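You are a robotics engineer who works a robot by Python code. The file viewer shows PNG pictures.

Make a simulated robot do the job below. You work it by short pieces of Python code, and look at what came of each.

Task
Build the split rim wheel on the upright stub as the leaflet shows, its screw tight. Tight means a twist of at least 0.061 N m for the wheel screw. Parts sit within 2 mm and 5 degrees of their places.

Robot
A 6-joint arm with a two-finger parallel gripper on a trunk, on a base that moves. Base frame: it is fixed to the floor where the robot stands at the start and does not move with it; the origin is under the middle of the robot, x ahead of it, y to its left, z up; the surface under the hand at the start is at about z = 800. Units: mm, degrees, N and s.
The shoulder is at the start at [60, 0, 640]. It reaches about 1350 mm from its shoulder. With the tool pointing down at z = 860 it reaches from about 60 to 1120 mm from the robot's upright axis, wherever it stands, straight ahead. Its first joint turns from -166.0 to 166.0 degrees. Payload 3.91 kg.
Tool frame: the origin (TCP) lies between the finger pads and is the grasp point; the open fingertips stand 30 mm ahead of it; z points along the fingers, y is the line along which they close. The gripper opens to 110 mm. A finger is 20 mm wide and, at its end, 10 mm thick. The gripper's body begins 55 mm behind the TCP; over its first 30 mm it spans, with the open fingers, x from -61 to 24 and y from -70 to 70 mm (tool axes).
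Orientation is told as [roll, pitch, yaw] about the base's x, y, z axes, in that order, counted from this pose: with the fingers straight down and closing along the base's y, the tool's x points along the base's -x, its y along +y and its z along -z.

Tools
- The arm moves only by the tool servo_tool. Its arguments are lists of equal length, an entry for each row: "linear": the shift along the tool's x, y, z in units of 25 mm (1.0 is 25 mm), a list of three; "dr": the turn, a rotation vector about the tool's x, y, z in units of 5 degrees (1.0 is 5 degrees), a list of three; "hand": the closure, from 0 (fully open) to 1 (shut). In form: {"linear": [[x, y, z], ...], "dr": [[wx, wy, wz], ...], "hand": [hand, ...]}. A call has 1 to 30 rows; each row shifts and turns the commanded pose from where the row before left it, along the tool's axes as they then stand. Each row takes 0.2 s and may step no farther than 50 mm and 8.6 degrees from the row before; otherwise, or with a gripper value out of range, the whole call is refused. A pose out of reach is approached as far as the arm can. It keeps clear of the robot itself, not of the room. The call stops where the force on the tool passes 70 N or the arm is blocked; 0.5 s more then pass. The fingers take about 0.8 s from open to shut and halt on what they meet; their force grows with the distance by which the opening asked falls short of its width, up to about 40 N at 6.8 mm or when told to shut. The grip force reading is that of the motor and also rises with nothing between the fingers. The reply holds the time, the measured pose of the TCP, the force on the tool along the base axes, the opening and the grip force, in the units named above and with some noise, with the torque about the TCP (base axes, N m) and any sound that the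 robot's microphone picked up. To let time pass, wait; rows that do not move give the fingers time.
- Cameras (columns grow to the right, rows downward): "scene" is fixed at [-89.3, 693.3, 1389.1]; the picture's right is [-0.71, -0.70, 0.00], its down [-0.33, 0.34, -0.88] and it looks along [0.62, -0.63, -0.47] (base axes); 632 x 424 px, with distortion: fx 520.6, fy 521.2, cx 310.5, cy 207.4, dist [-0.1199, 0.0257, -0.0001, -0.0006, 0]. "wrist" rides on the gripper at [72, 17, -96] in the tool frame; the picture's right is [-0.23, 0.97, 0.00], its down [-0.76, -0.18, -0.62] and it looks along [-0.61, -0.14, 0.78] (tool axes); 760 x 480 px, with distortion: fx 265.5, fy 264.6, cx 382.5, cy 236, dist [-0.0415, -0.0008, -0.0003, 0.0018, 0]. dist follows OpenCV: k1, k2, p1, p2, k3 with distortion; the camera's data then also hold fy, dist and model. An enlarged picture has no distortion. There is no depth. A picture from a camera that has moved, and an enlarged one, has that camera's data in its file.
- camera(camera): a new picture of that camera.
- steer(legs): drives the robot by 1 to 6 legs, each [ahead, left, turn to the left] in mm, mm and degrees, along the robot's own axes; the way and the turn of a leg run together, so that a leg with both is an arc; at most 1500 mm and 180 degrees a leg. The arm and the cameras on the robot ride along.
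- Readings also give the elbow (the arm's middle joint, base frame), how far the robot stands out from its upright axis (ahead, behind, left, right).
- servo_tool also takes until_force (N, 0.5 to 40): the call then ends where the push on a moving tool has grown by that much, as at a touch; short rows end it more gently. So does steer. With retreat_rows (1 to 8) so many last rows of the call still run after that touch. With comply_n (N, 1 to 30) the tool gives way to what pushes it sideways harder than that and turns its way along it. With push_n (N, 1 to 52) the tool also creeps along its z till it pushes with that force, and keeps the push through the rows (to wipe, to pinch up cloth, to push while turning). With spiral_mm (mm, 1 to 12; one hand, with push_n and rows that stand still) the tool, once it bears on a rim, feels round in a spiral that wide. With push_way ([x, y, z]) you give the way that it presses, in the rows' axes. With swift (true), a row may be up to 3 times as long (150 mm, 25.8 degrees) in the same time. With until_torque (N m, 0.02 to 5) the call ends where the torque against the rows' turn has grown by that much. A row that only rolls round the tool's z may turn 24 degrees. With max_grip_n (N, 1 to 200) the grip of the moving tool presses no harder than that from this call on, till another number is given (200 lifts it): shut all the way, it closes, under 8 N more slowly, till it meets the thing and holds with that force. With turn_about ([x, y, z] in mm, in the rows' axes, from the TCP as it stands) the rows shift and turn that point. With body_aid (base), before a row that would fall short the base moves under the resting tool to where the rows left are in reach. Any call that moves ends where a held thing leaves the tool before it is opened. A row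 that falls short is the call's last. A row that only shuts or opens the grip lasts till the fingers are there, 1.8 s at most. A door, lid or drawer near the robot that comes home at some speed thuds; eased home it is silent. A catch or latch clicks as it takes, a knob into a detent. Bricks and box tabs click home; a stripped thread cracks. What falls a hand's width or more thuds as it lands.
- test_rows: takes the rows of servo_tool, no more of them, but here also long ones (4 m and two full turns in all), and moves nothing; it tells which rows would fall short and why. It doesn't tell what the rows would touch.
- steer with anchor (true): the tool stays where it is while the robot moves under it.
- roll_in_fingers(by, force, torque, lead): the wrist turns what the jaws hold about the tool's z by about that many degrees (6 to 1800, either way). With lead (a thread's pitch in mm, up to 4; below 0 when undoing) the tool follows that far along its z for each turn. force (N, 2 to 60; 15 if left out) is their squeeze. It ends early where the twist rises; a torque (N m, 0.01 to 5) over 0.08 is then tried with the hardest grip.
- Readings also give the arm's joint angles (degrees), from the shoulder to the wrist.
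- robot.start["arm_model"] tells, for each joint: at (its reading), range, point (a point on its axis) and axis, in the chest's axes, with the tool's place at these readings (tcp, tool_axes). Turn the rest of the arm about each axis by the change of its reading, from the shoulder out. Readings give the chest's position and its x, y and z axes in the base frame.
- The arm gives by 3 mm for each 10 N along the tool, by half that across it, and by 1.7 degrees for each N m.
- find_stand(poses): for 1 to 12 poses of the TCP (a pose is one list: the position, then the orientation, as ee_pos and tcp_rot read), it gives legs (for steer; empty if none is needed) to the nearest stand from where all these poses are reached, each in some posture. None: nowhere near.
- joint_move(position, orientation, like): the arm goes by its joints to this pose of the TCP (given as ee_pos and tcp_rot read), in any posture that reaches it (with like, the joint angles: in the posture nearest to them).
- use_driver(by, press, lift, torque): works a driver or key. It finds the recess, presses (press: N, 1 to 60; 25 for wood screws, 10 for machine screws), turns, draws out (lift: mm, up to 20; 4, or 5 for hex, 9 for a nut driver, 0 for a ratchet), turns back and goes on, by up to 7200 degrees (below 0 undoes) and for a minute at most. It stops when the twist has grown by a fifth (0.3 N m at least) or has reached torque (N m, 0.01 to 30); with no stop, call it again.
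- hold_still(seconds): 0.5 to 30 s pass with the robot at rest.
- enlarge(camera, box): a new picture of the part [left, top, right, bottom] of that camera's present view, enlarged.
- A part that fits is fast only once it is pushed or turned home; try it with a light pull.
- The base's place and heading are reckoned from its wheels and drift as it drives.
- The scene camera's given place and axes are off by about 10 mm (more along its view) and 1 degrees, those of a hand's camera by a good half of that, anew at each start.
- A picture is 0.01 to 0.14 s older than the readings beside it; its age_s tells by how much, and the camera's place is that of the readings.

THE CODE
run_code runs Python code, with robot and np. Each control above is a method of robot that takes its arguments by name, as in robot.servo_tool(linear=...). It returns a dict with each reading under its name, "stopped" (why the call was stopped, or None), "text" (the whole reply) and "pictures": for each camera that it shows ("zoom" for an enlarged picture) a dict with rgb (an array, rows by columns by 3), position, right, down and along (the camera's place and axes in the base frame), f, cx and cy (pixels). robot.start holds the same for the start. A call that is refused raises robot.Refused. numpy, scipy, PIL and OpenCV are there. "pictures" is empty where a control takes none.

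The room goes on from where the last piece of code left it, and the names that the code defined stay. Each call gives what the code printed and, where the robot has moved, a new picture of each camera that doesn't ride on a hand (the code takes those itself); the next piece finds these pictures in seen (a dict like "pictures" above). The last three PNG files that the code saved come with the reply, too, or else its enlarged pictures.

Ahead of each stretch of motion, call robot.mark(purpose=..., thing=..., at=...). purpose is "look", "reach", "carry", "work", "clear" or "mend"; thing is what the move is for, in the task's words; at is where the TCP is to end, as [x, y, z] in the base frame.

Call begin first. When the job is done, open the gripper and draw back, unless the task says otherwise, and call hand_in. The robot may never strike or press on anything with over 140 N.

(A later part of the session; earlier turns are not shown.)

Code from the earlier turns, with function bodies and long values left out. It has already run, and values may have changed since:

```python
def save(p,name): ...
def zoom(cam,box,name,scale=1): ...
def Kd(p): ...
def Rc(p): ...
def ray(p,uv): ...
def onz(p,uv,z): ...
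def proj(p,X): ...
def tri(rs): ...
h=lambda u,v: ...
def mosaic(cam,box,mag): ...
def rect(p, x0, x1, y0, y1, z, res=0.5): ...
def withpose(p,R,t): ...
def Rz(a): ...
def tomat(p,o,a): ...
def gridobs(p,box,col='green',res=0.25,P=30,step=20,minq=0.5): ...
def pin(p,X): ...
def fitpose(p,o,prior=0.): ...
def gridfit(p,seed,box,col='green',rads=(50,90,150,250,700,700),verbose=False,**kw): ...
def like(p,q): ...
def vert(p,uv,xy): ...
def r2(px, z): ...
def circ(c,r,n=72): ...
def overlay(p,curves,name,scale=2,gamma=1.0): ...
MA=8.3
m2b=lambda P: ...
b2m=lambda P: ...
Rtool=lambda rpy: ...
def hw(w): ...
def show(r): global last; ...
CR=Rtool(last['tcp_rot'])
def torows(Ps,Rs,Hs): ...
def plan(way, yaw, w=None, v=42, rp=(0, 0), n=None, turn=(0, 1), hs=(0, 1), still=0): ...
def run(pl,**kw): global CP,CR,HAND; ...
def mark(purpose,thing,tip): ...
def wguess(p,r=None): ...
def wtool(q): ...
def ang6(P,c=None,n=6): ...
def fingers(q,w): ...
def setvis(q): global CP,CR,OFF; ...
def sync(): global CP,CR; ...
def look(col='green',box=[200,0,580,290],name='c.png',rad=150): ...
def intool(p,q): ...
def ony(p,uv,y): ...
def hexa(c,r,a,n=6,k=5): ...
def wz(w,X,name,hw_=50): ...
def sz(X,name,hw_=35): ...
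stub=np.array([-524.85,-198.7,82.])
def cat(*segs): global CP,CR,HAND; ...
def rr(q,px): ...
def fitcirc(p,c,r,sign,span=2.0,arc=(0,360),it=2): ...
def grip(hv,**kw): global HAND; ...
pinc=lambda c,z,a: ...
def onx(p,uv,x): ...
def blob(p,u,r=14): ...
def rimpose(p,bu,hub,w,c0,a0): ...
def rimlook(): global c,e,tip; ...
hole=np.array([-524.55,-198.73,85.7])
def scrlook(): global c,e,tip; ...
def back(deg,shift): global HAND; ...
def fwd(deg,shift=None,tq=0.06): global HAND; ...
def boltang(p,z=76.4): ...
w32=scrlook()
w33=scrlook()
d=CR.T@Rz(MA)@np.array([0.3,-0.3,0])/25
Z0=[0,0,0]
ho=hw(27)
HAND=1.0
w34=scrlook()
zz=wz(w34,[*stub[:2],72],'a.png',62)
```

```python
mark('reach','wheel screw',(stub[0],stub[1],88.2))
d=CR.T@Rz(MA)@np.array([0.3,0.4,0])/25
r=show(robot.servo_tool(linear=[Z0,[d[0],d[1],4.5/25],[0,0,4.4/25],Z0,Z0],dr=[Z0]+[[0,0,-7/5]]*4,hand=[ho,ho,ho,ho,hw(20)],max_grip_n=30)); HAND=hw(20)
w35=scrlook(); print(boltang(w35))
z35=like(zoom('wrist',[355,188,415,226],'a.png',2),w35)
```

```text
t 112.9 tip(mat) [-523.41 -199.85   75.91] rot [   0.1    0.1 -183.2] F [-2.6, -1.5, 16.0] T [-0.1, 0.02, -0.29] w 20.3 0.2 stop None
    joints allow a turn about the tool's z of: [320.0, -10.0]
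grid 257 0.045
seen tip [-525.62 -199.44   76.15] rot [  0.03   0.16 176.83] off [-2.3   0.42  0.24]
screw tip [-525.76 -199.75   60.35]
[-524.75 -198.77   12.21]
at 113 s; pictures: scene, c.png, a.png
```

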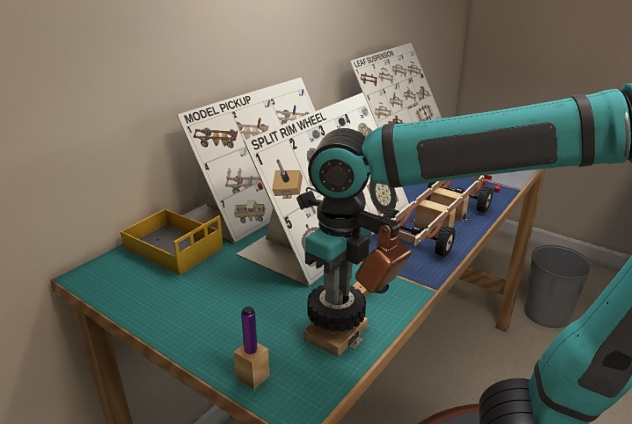

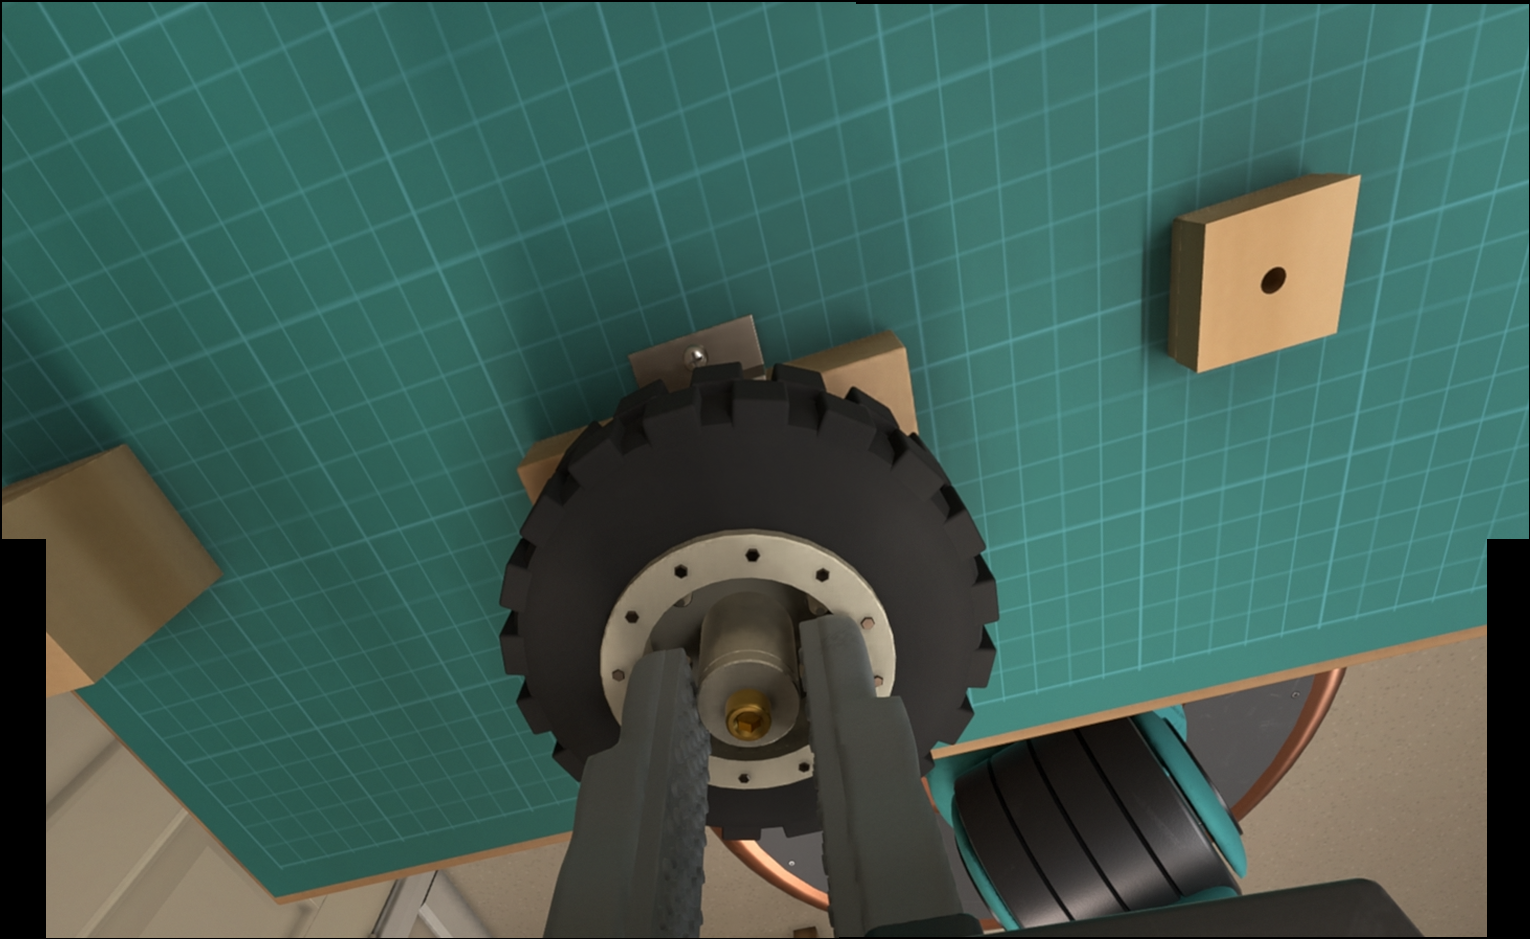

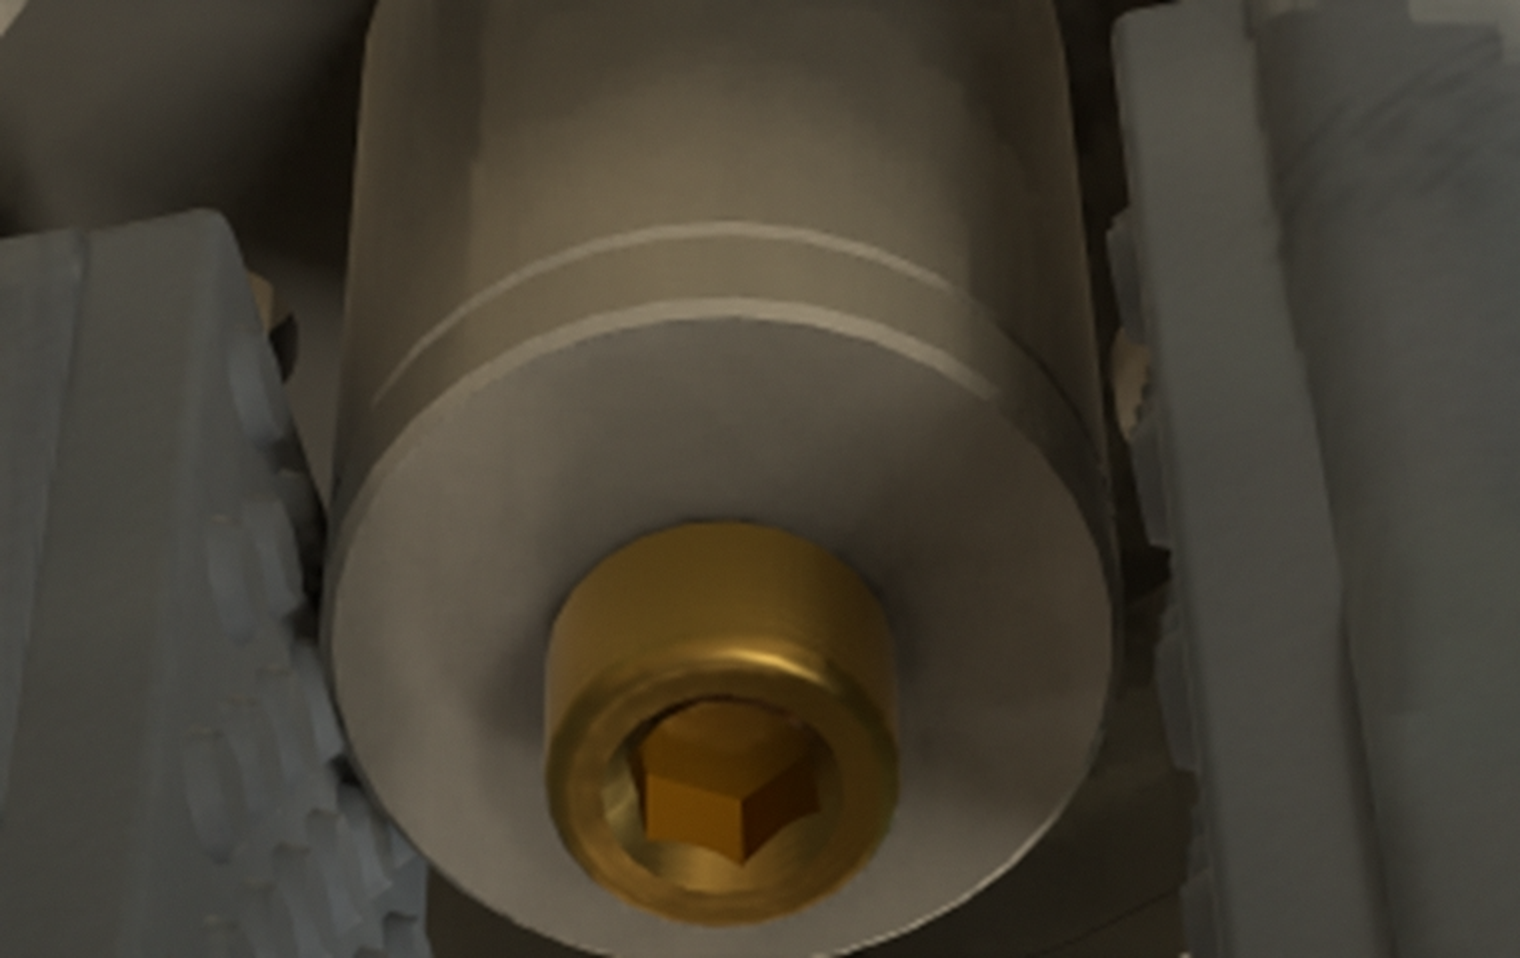

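```python
mark('mend','outer rim half',(hole[0],hole[1],79))
def rel(v): return (CR.T@Rz(MA)@np.array(v,float)/25).tolist()   # mat axes, z up
r=show(robot.servo_tool(linear=[rel([0,0,4.4]),rel([0,0,4.4])],dr=[Z0]*2,hand=[hw(23.5)]*2)); HAND=hw(23.5)
w36=scrlook(); b=boltang(w36); print(b)
a=b[2]+1.0
r=show(robot.servo_tool(linear=[Z0]*4,dr=[Z0]+[[0,0,a/3/5]]*3,hand=[1.0]*4,max_grip_n=20)); HAND=1.0
w37=scrlook(); print(boltang(w37))
zz=wz(w37,[*stub[:2],72],'a.png',62); overlay(zz,[pinc(stub,63.1,30),pinc(stub,63.1,35),pinc(stub,63.1,25)],'a.png',2,.7)
```

```text
t 114.0 tip(mat) [-523.72 -197.78   78.91] rot [  -0.1    0.  -182.7] F [0.2, -0.1, 0.0] T [0.01, -0.02, -0.01] w 23.7 0.1 stop None
    joints allow a turn about the tool's z of: [320.0, -10.0]
grid 269 0.048
seen tip [-523.83 -198.95   78.71] rot [  0.04   0.09 177.34] off [-0.15 -1.15 -0.2 ]
screw tip [-523.97 -199.26   62.91]
[-524.54 -198.74    9.82]
t 115.6 tip(mat) [-522.04 -196.71   79.21] rot [  0.1  -0.3 166.7] F [-0.6, -2.5, 2.7] T [-0.07, -0.04, 0.02] w 18.0 18.3 stop None
    joints allow a turn about the tool's z of: [310.0, -30.0]
grid 263 0.042
seen tip [-524.01 -198.14   79.2 ] rot [  0.12  -0.12 166.68] off [-1.89 -1.39 -0.01]
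screw tip [-524.27 -198.43   63.4 ]
[-524.37 -198.15   -0.58]
at 116 s; pictures: scene, c.png, a.png
```

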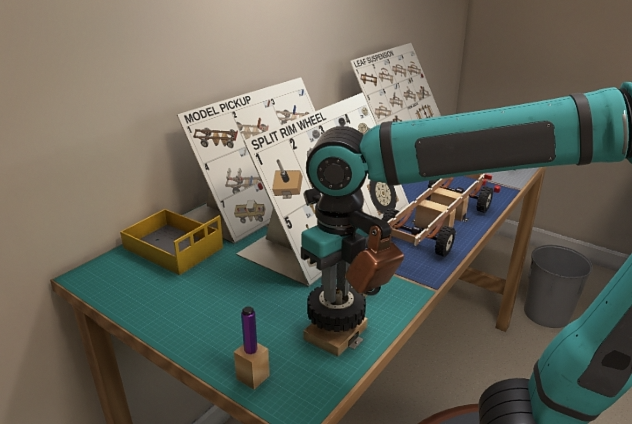

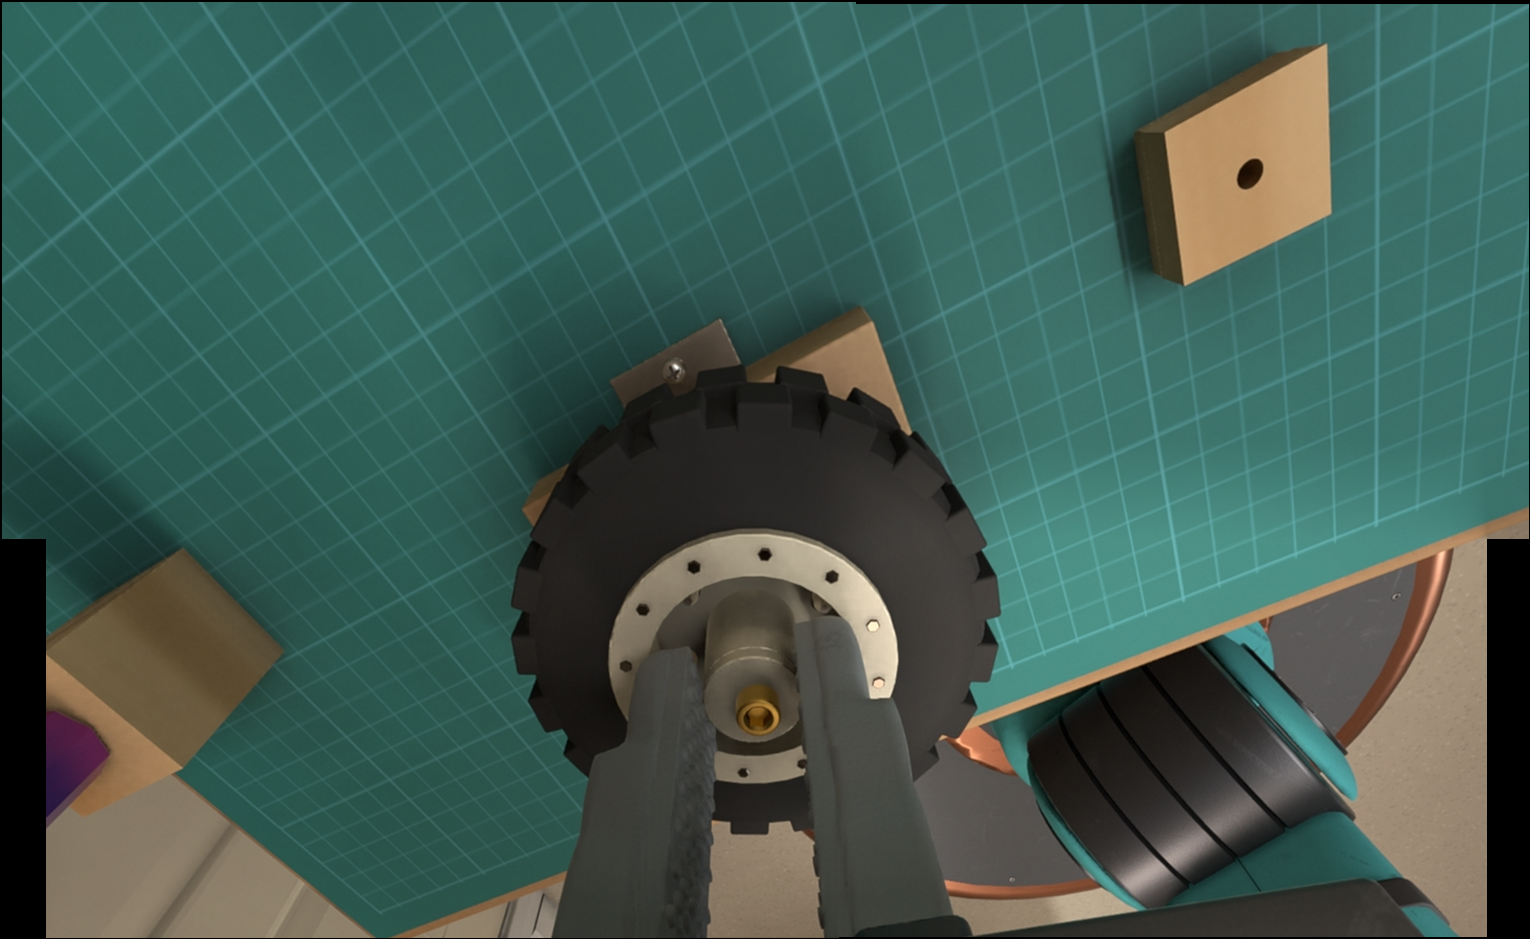

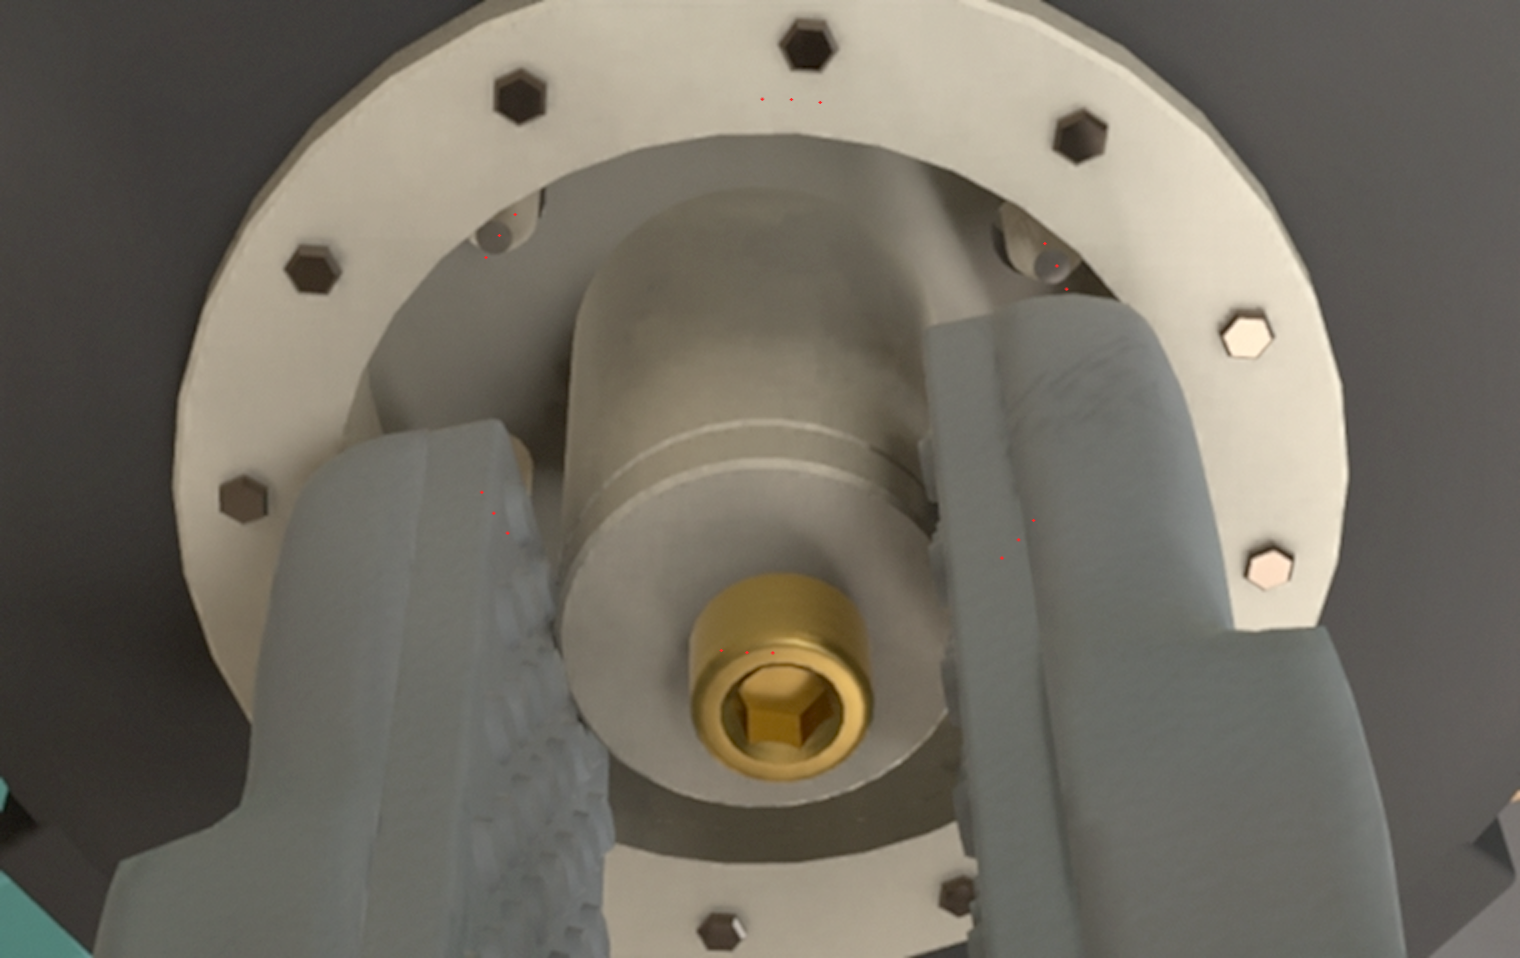

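```python
mark('reach','wheel screw',(stub[0],stub[1],88.2))
rows=[Z0,rel([-.7,-.6,4.9]),rel([0,0,4.9])]; print(rows)
r=show(robot.servo_tool(linear=rows,dr=[Z0]*3,hand=[hw(25)]*3,max_grip_n=30)); HAND=hw(25)
w38=scrlook(); print(boltang(w38))
z38=like(zoom('wrist',[355,188,415,226],'a.png',2),w38)
s38=sz(hole+[0,0,2],'b.png',14)
```

```text
[[0, 0, 0], [-0.022115895174293024, 0.030223276870399912, -0.1958914003111286], [-0.0003964835807492092, 0.00041966047745305304, -0.1959991497069665]]
t 117.0 tip(mat) [-523.67 -197.48   87.11] rot [ -0.2   0.1 166.7] F [0.0, 0.3, 0.1] T [0.0, 0.02, 0.01] w 25.1 0.1 stop None
    joints allow a turn about the tool's z of: [310.0, -30.0]
grid 274 0.041
seen tip [-525.18 -198.4    87.62] rot [ -0.24   0.16 166.66] off [-1.62 -1.02  0.51]
screw tip [-525.35 -198.61   71.82]
[-524.5  -198.17   -0.57]
at 117 s; pictures: scene, c.png, a.png, b.png
```

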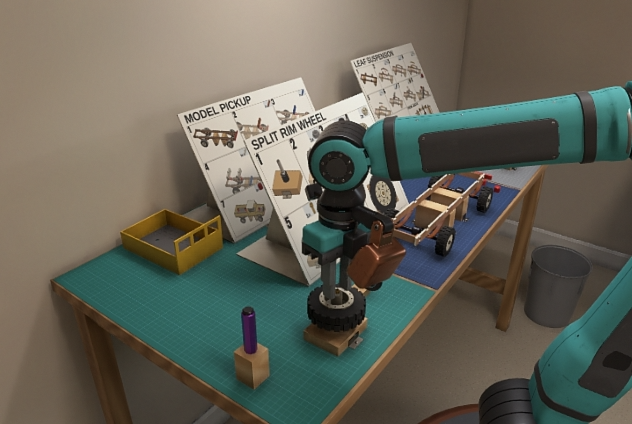

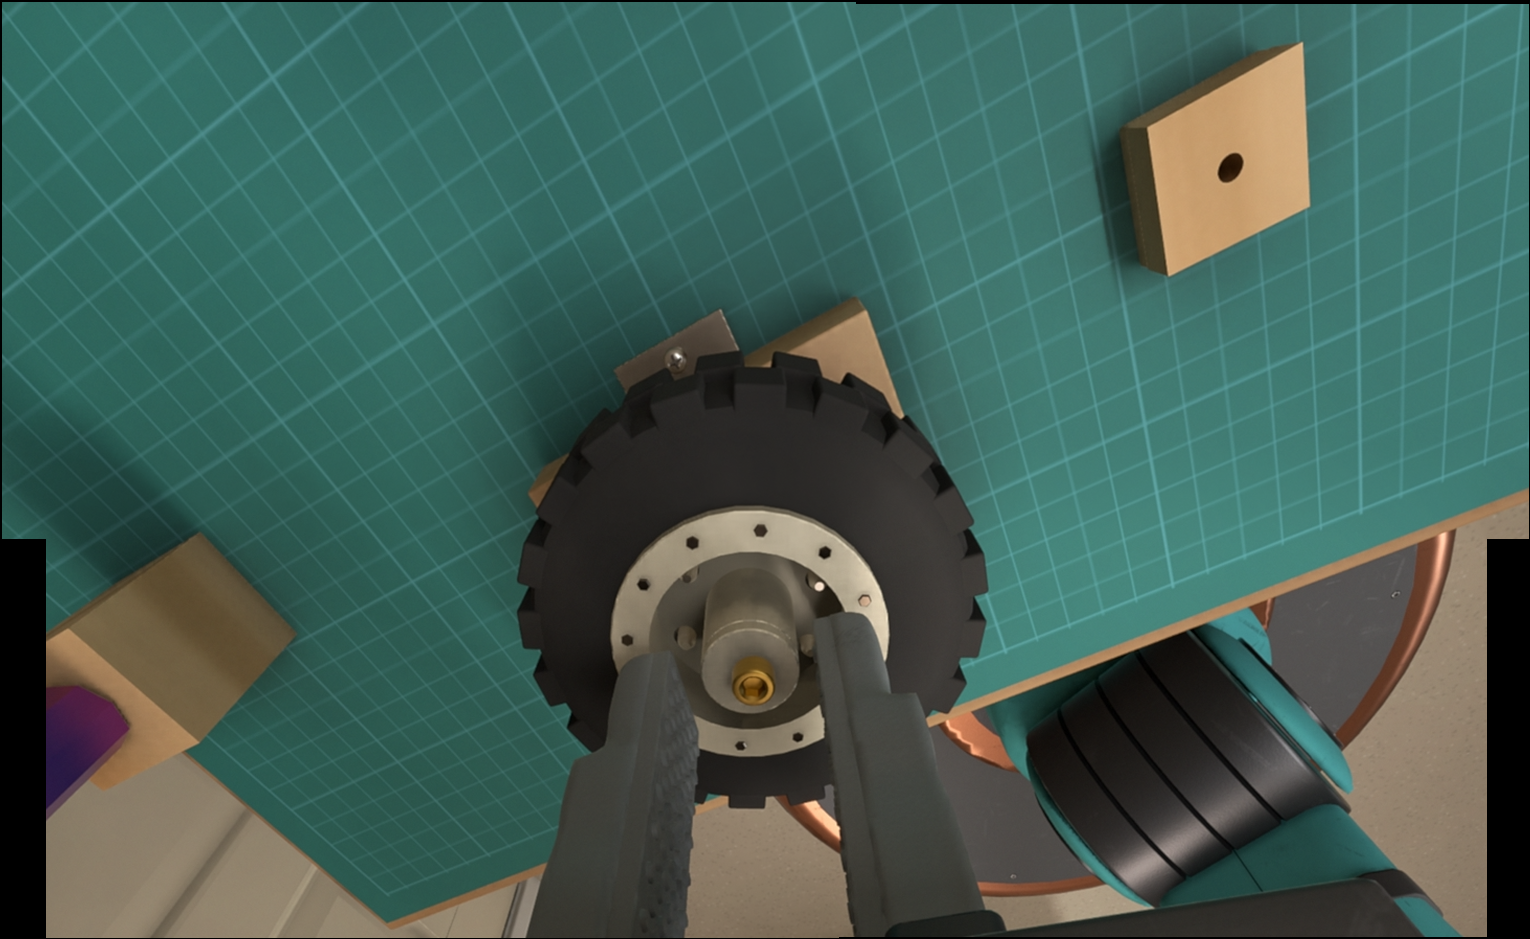

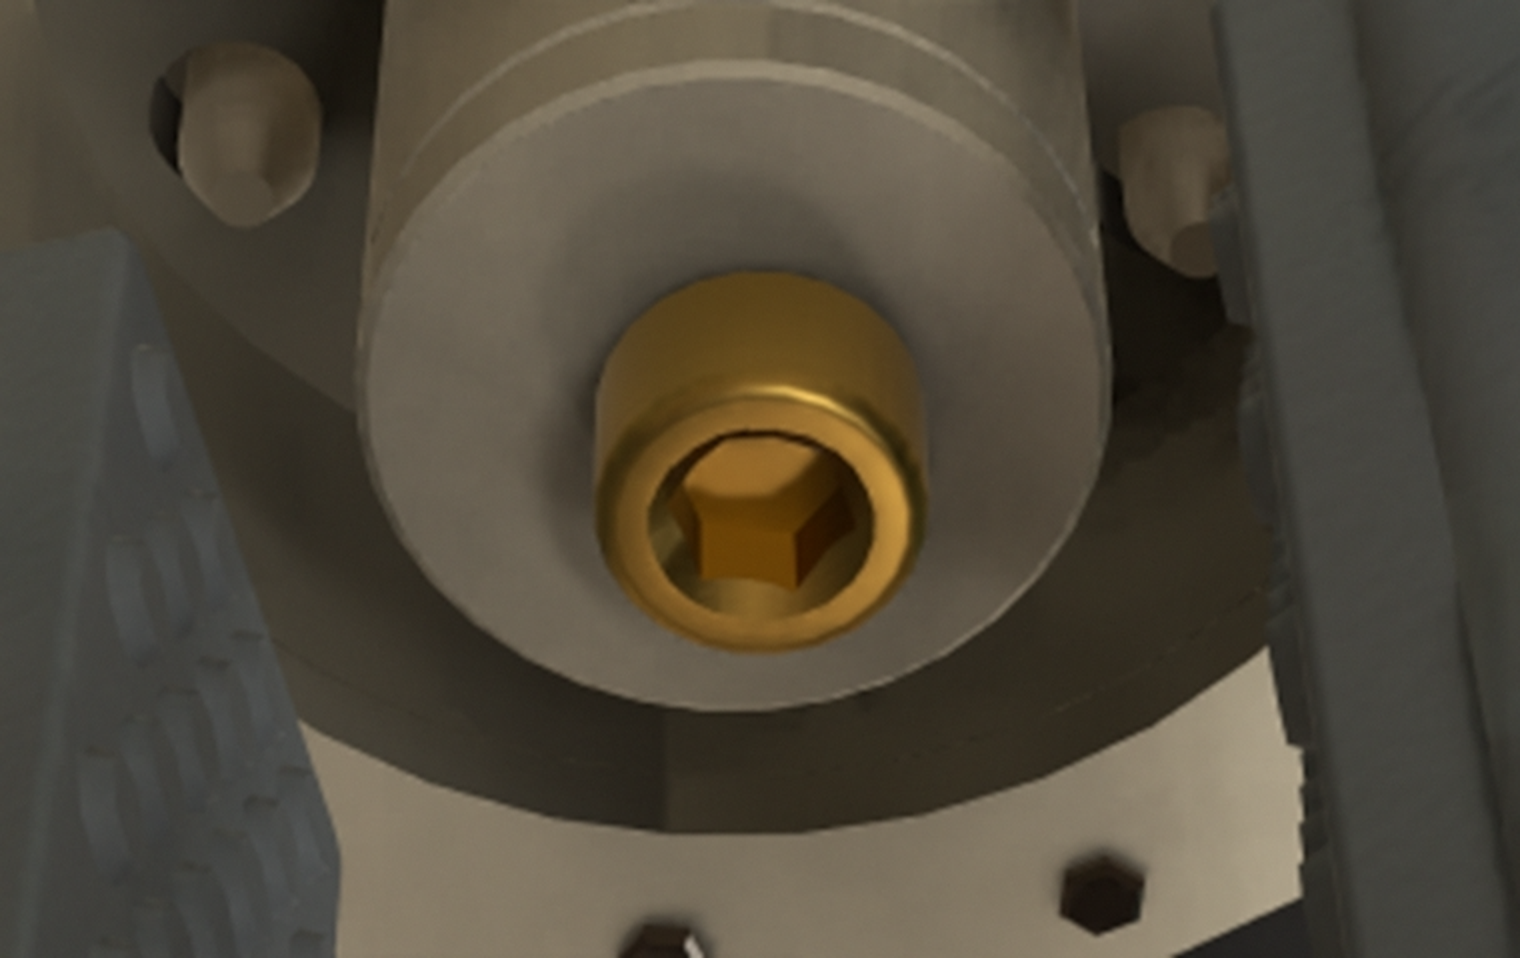

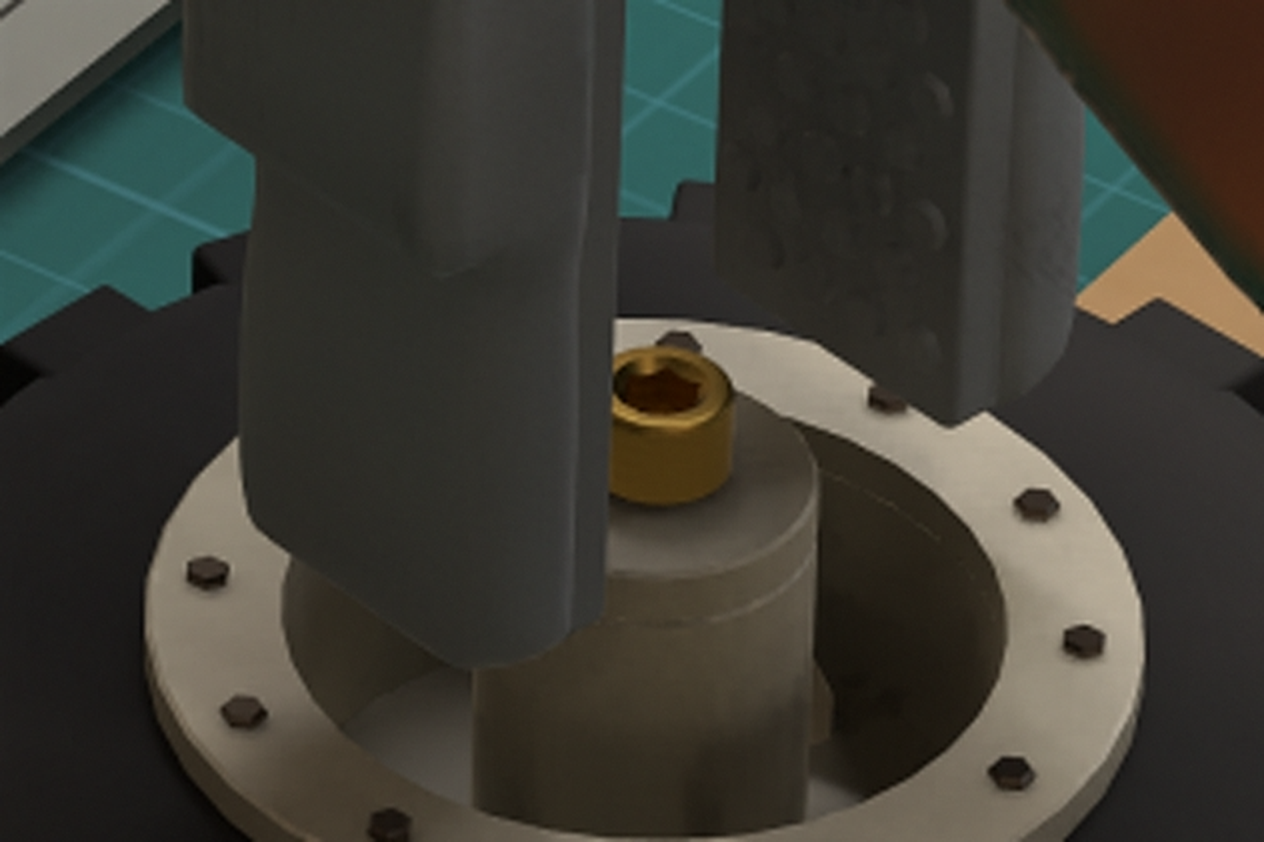

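```python
print(tri([ray(z38,h(761,526)),ray(s38,h(667,385))]))
mark('work','wheel screw',(stub[0],stub[1],87.2))
r=fwd(290,[0.15,-0.25,0.6],tq=0.08)
w39=scrlook(); print(boltang(w39))
z39=like(zoom('wrist',[355,188,415,226],'a.png',2),w39)
```

```text
(array([-525.12, -198.9 ,   91.47]), [np.float64(0.10551679561055151), np.float64(0.10551679561072853)])
t 121.3 tip(mat) [-525.03 -197.79   87.41] rot [  -0.1    0.3 -123.9] F [-3.6, 4.6, -0.3] T [0.17, 0.11, 0.03] w 6.0 37.2 stop None
    joints allow a turn about the tool's z of: [20.0, -310.0]
grid 265 0.04
seen tip [-524.92 -198.9    88.47] rot [  -0.14    0.37 -123.89] off [ 0.06 -1.31  1.05]
screw tip [-524.73 -199.09   72.67]
[-524.3  -198.16   -0.63]
at 121 s; pictures: scene, c.png, a.png
```

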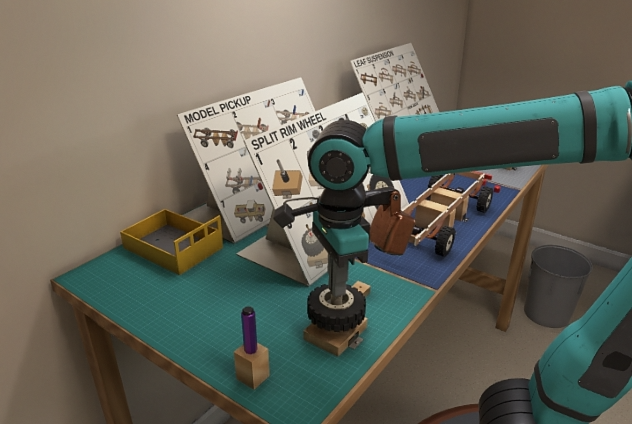

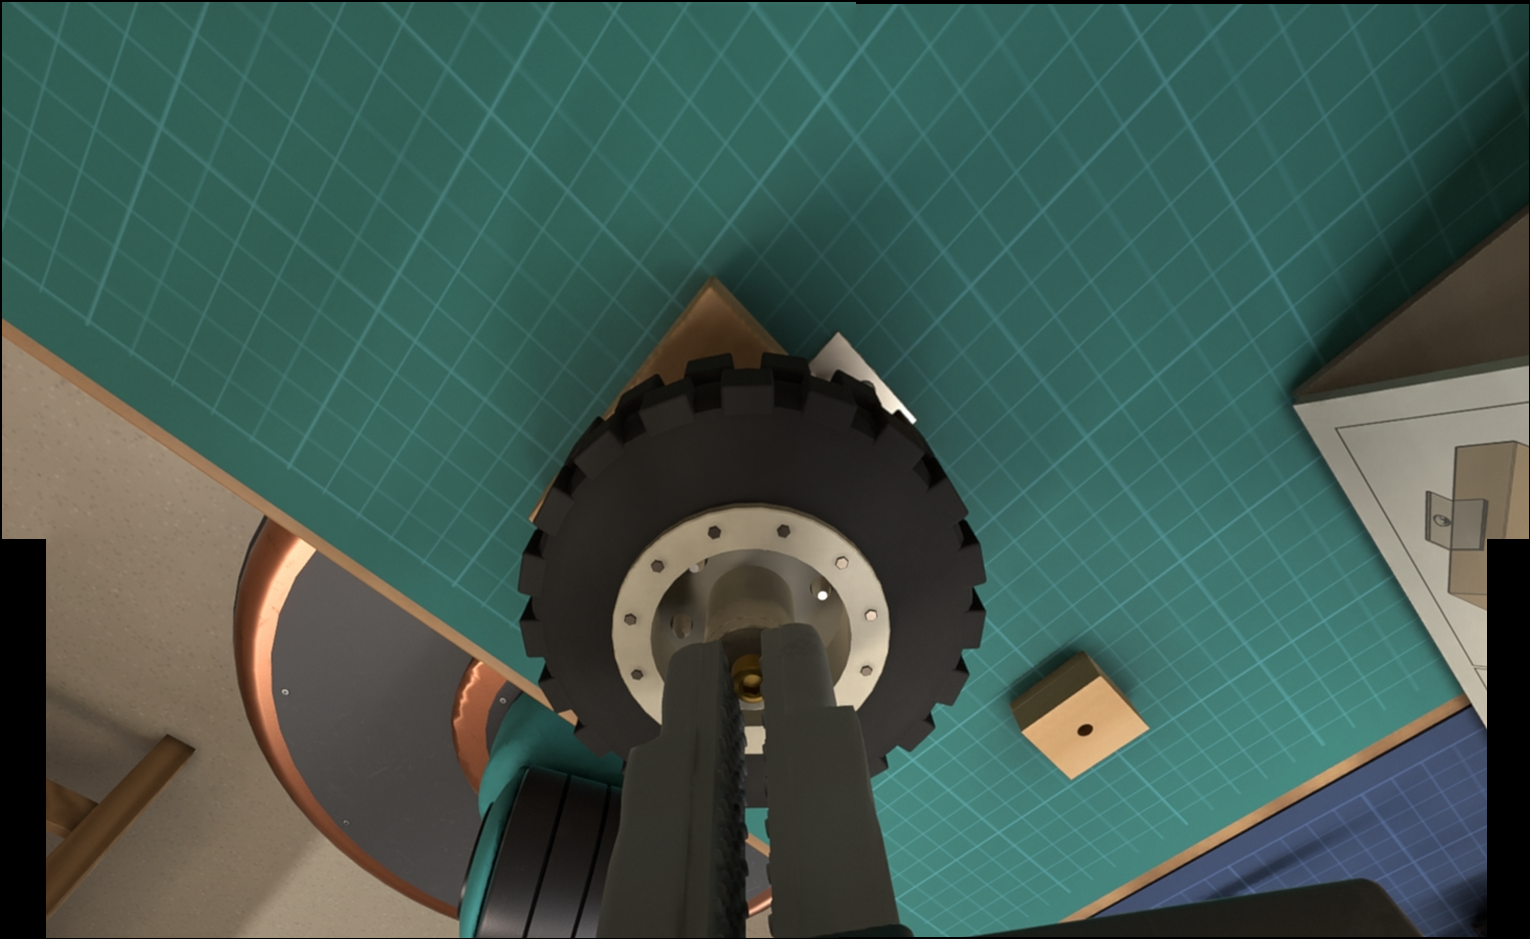

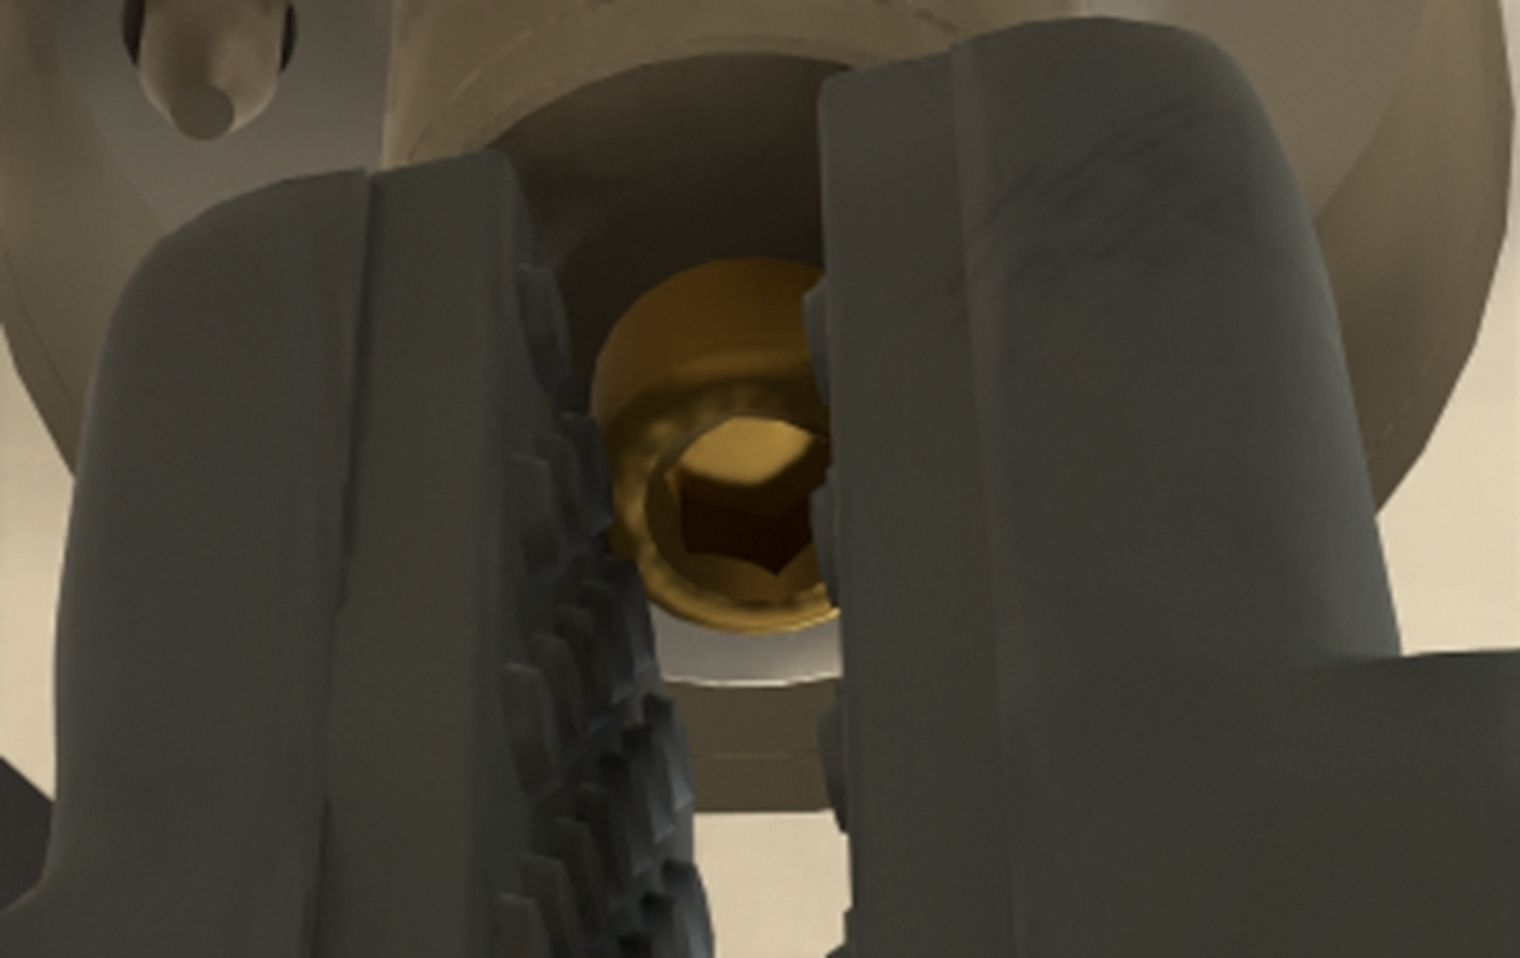

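```python
n=12; HAND=hw(24)
r=show(robot.servo_tool(linear=[Z0,rel([-0.25,0.5,-0.5])]+[Z0]*n,dr=[Z0]*2+[[0,0,-280/n/5]]*n,hand=[HAND]*(n+2)))
w40=scrlook(); print(boltang(w40))
z40=like(zoom('wrist',[355,188,415,226],'a.png',2),w40)
s40=sz(hole+[0,0,2],'b.png',14)
```

```text
t 125.8 tip(mat) [-525.29 -197.45   87.61] rot [ -0.3  -0.1 156.4] F [0.4, 0.1, 0.3] T [0.0, 0.01, 0.0] w 24.3 0.0 stop None
    joints allow a turn about the tool's z of: [300.0, -40.0]
grid 281 0.041
seen tip [-525.2  -198.08   88.66] rot [ -0.28  -0.02 156.42] off [ 0.04 -0.77  1.04]
screw tip [-525.44 -198.23   72.85]
[-524.41 -198.18   -0.66]
at 126 s; pictures: scene, c.png, a.png, b.png
```

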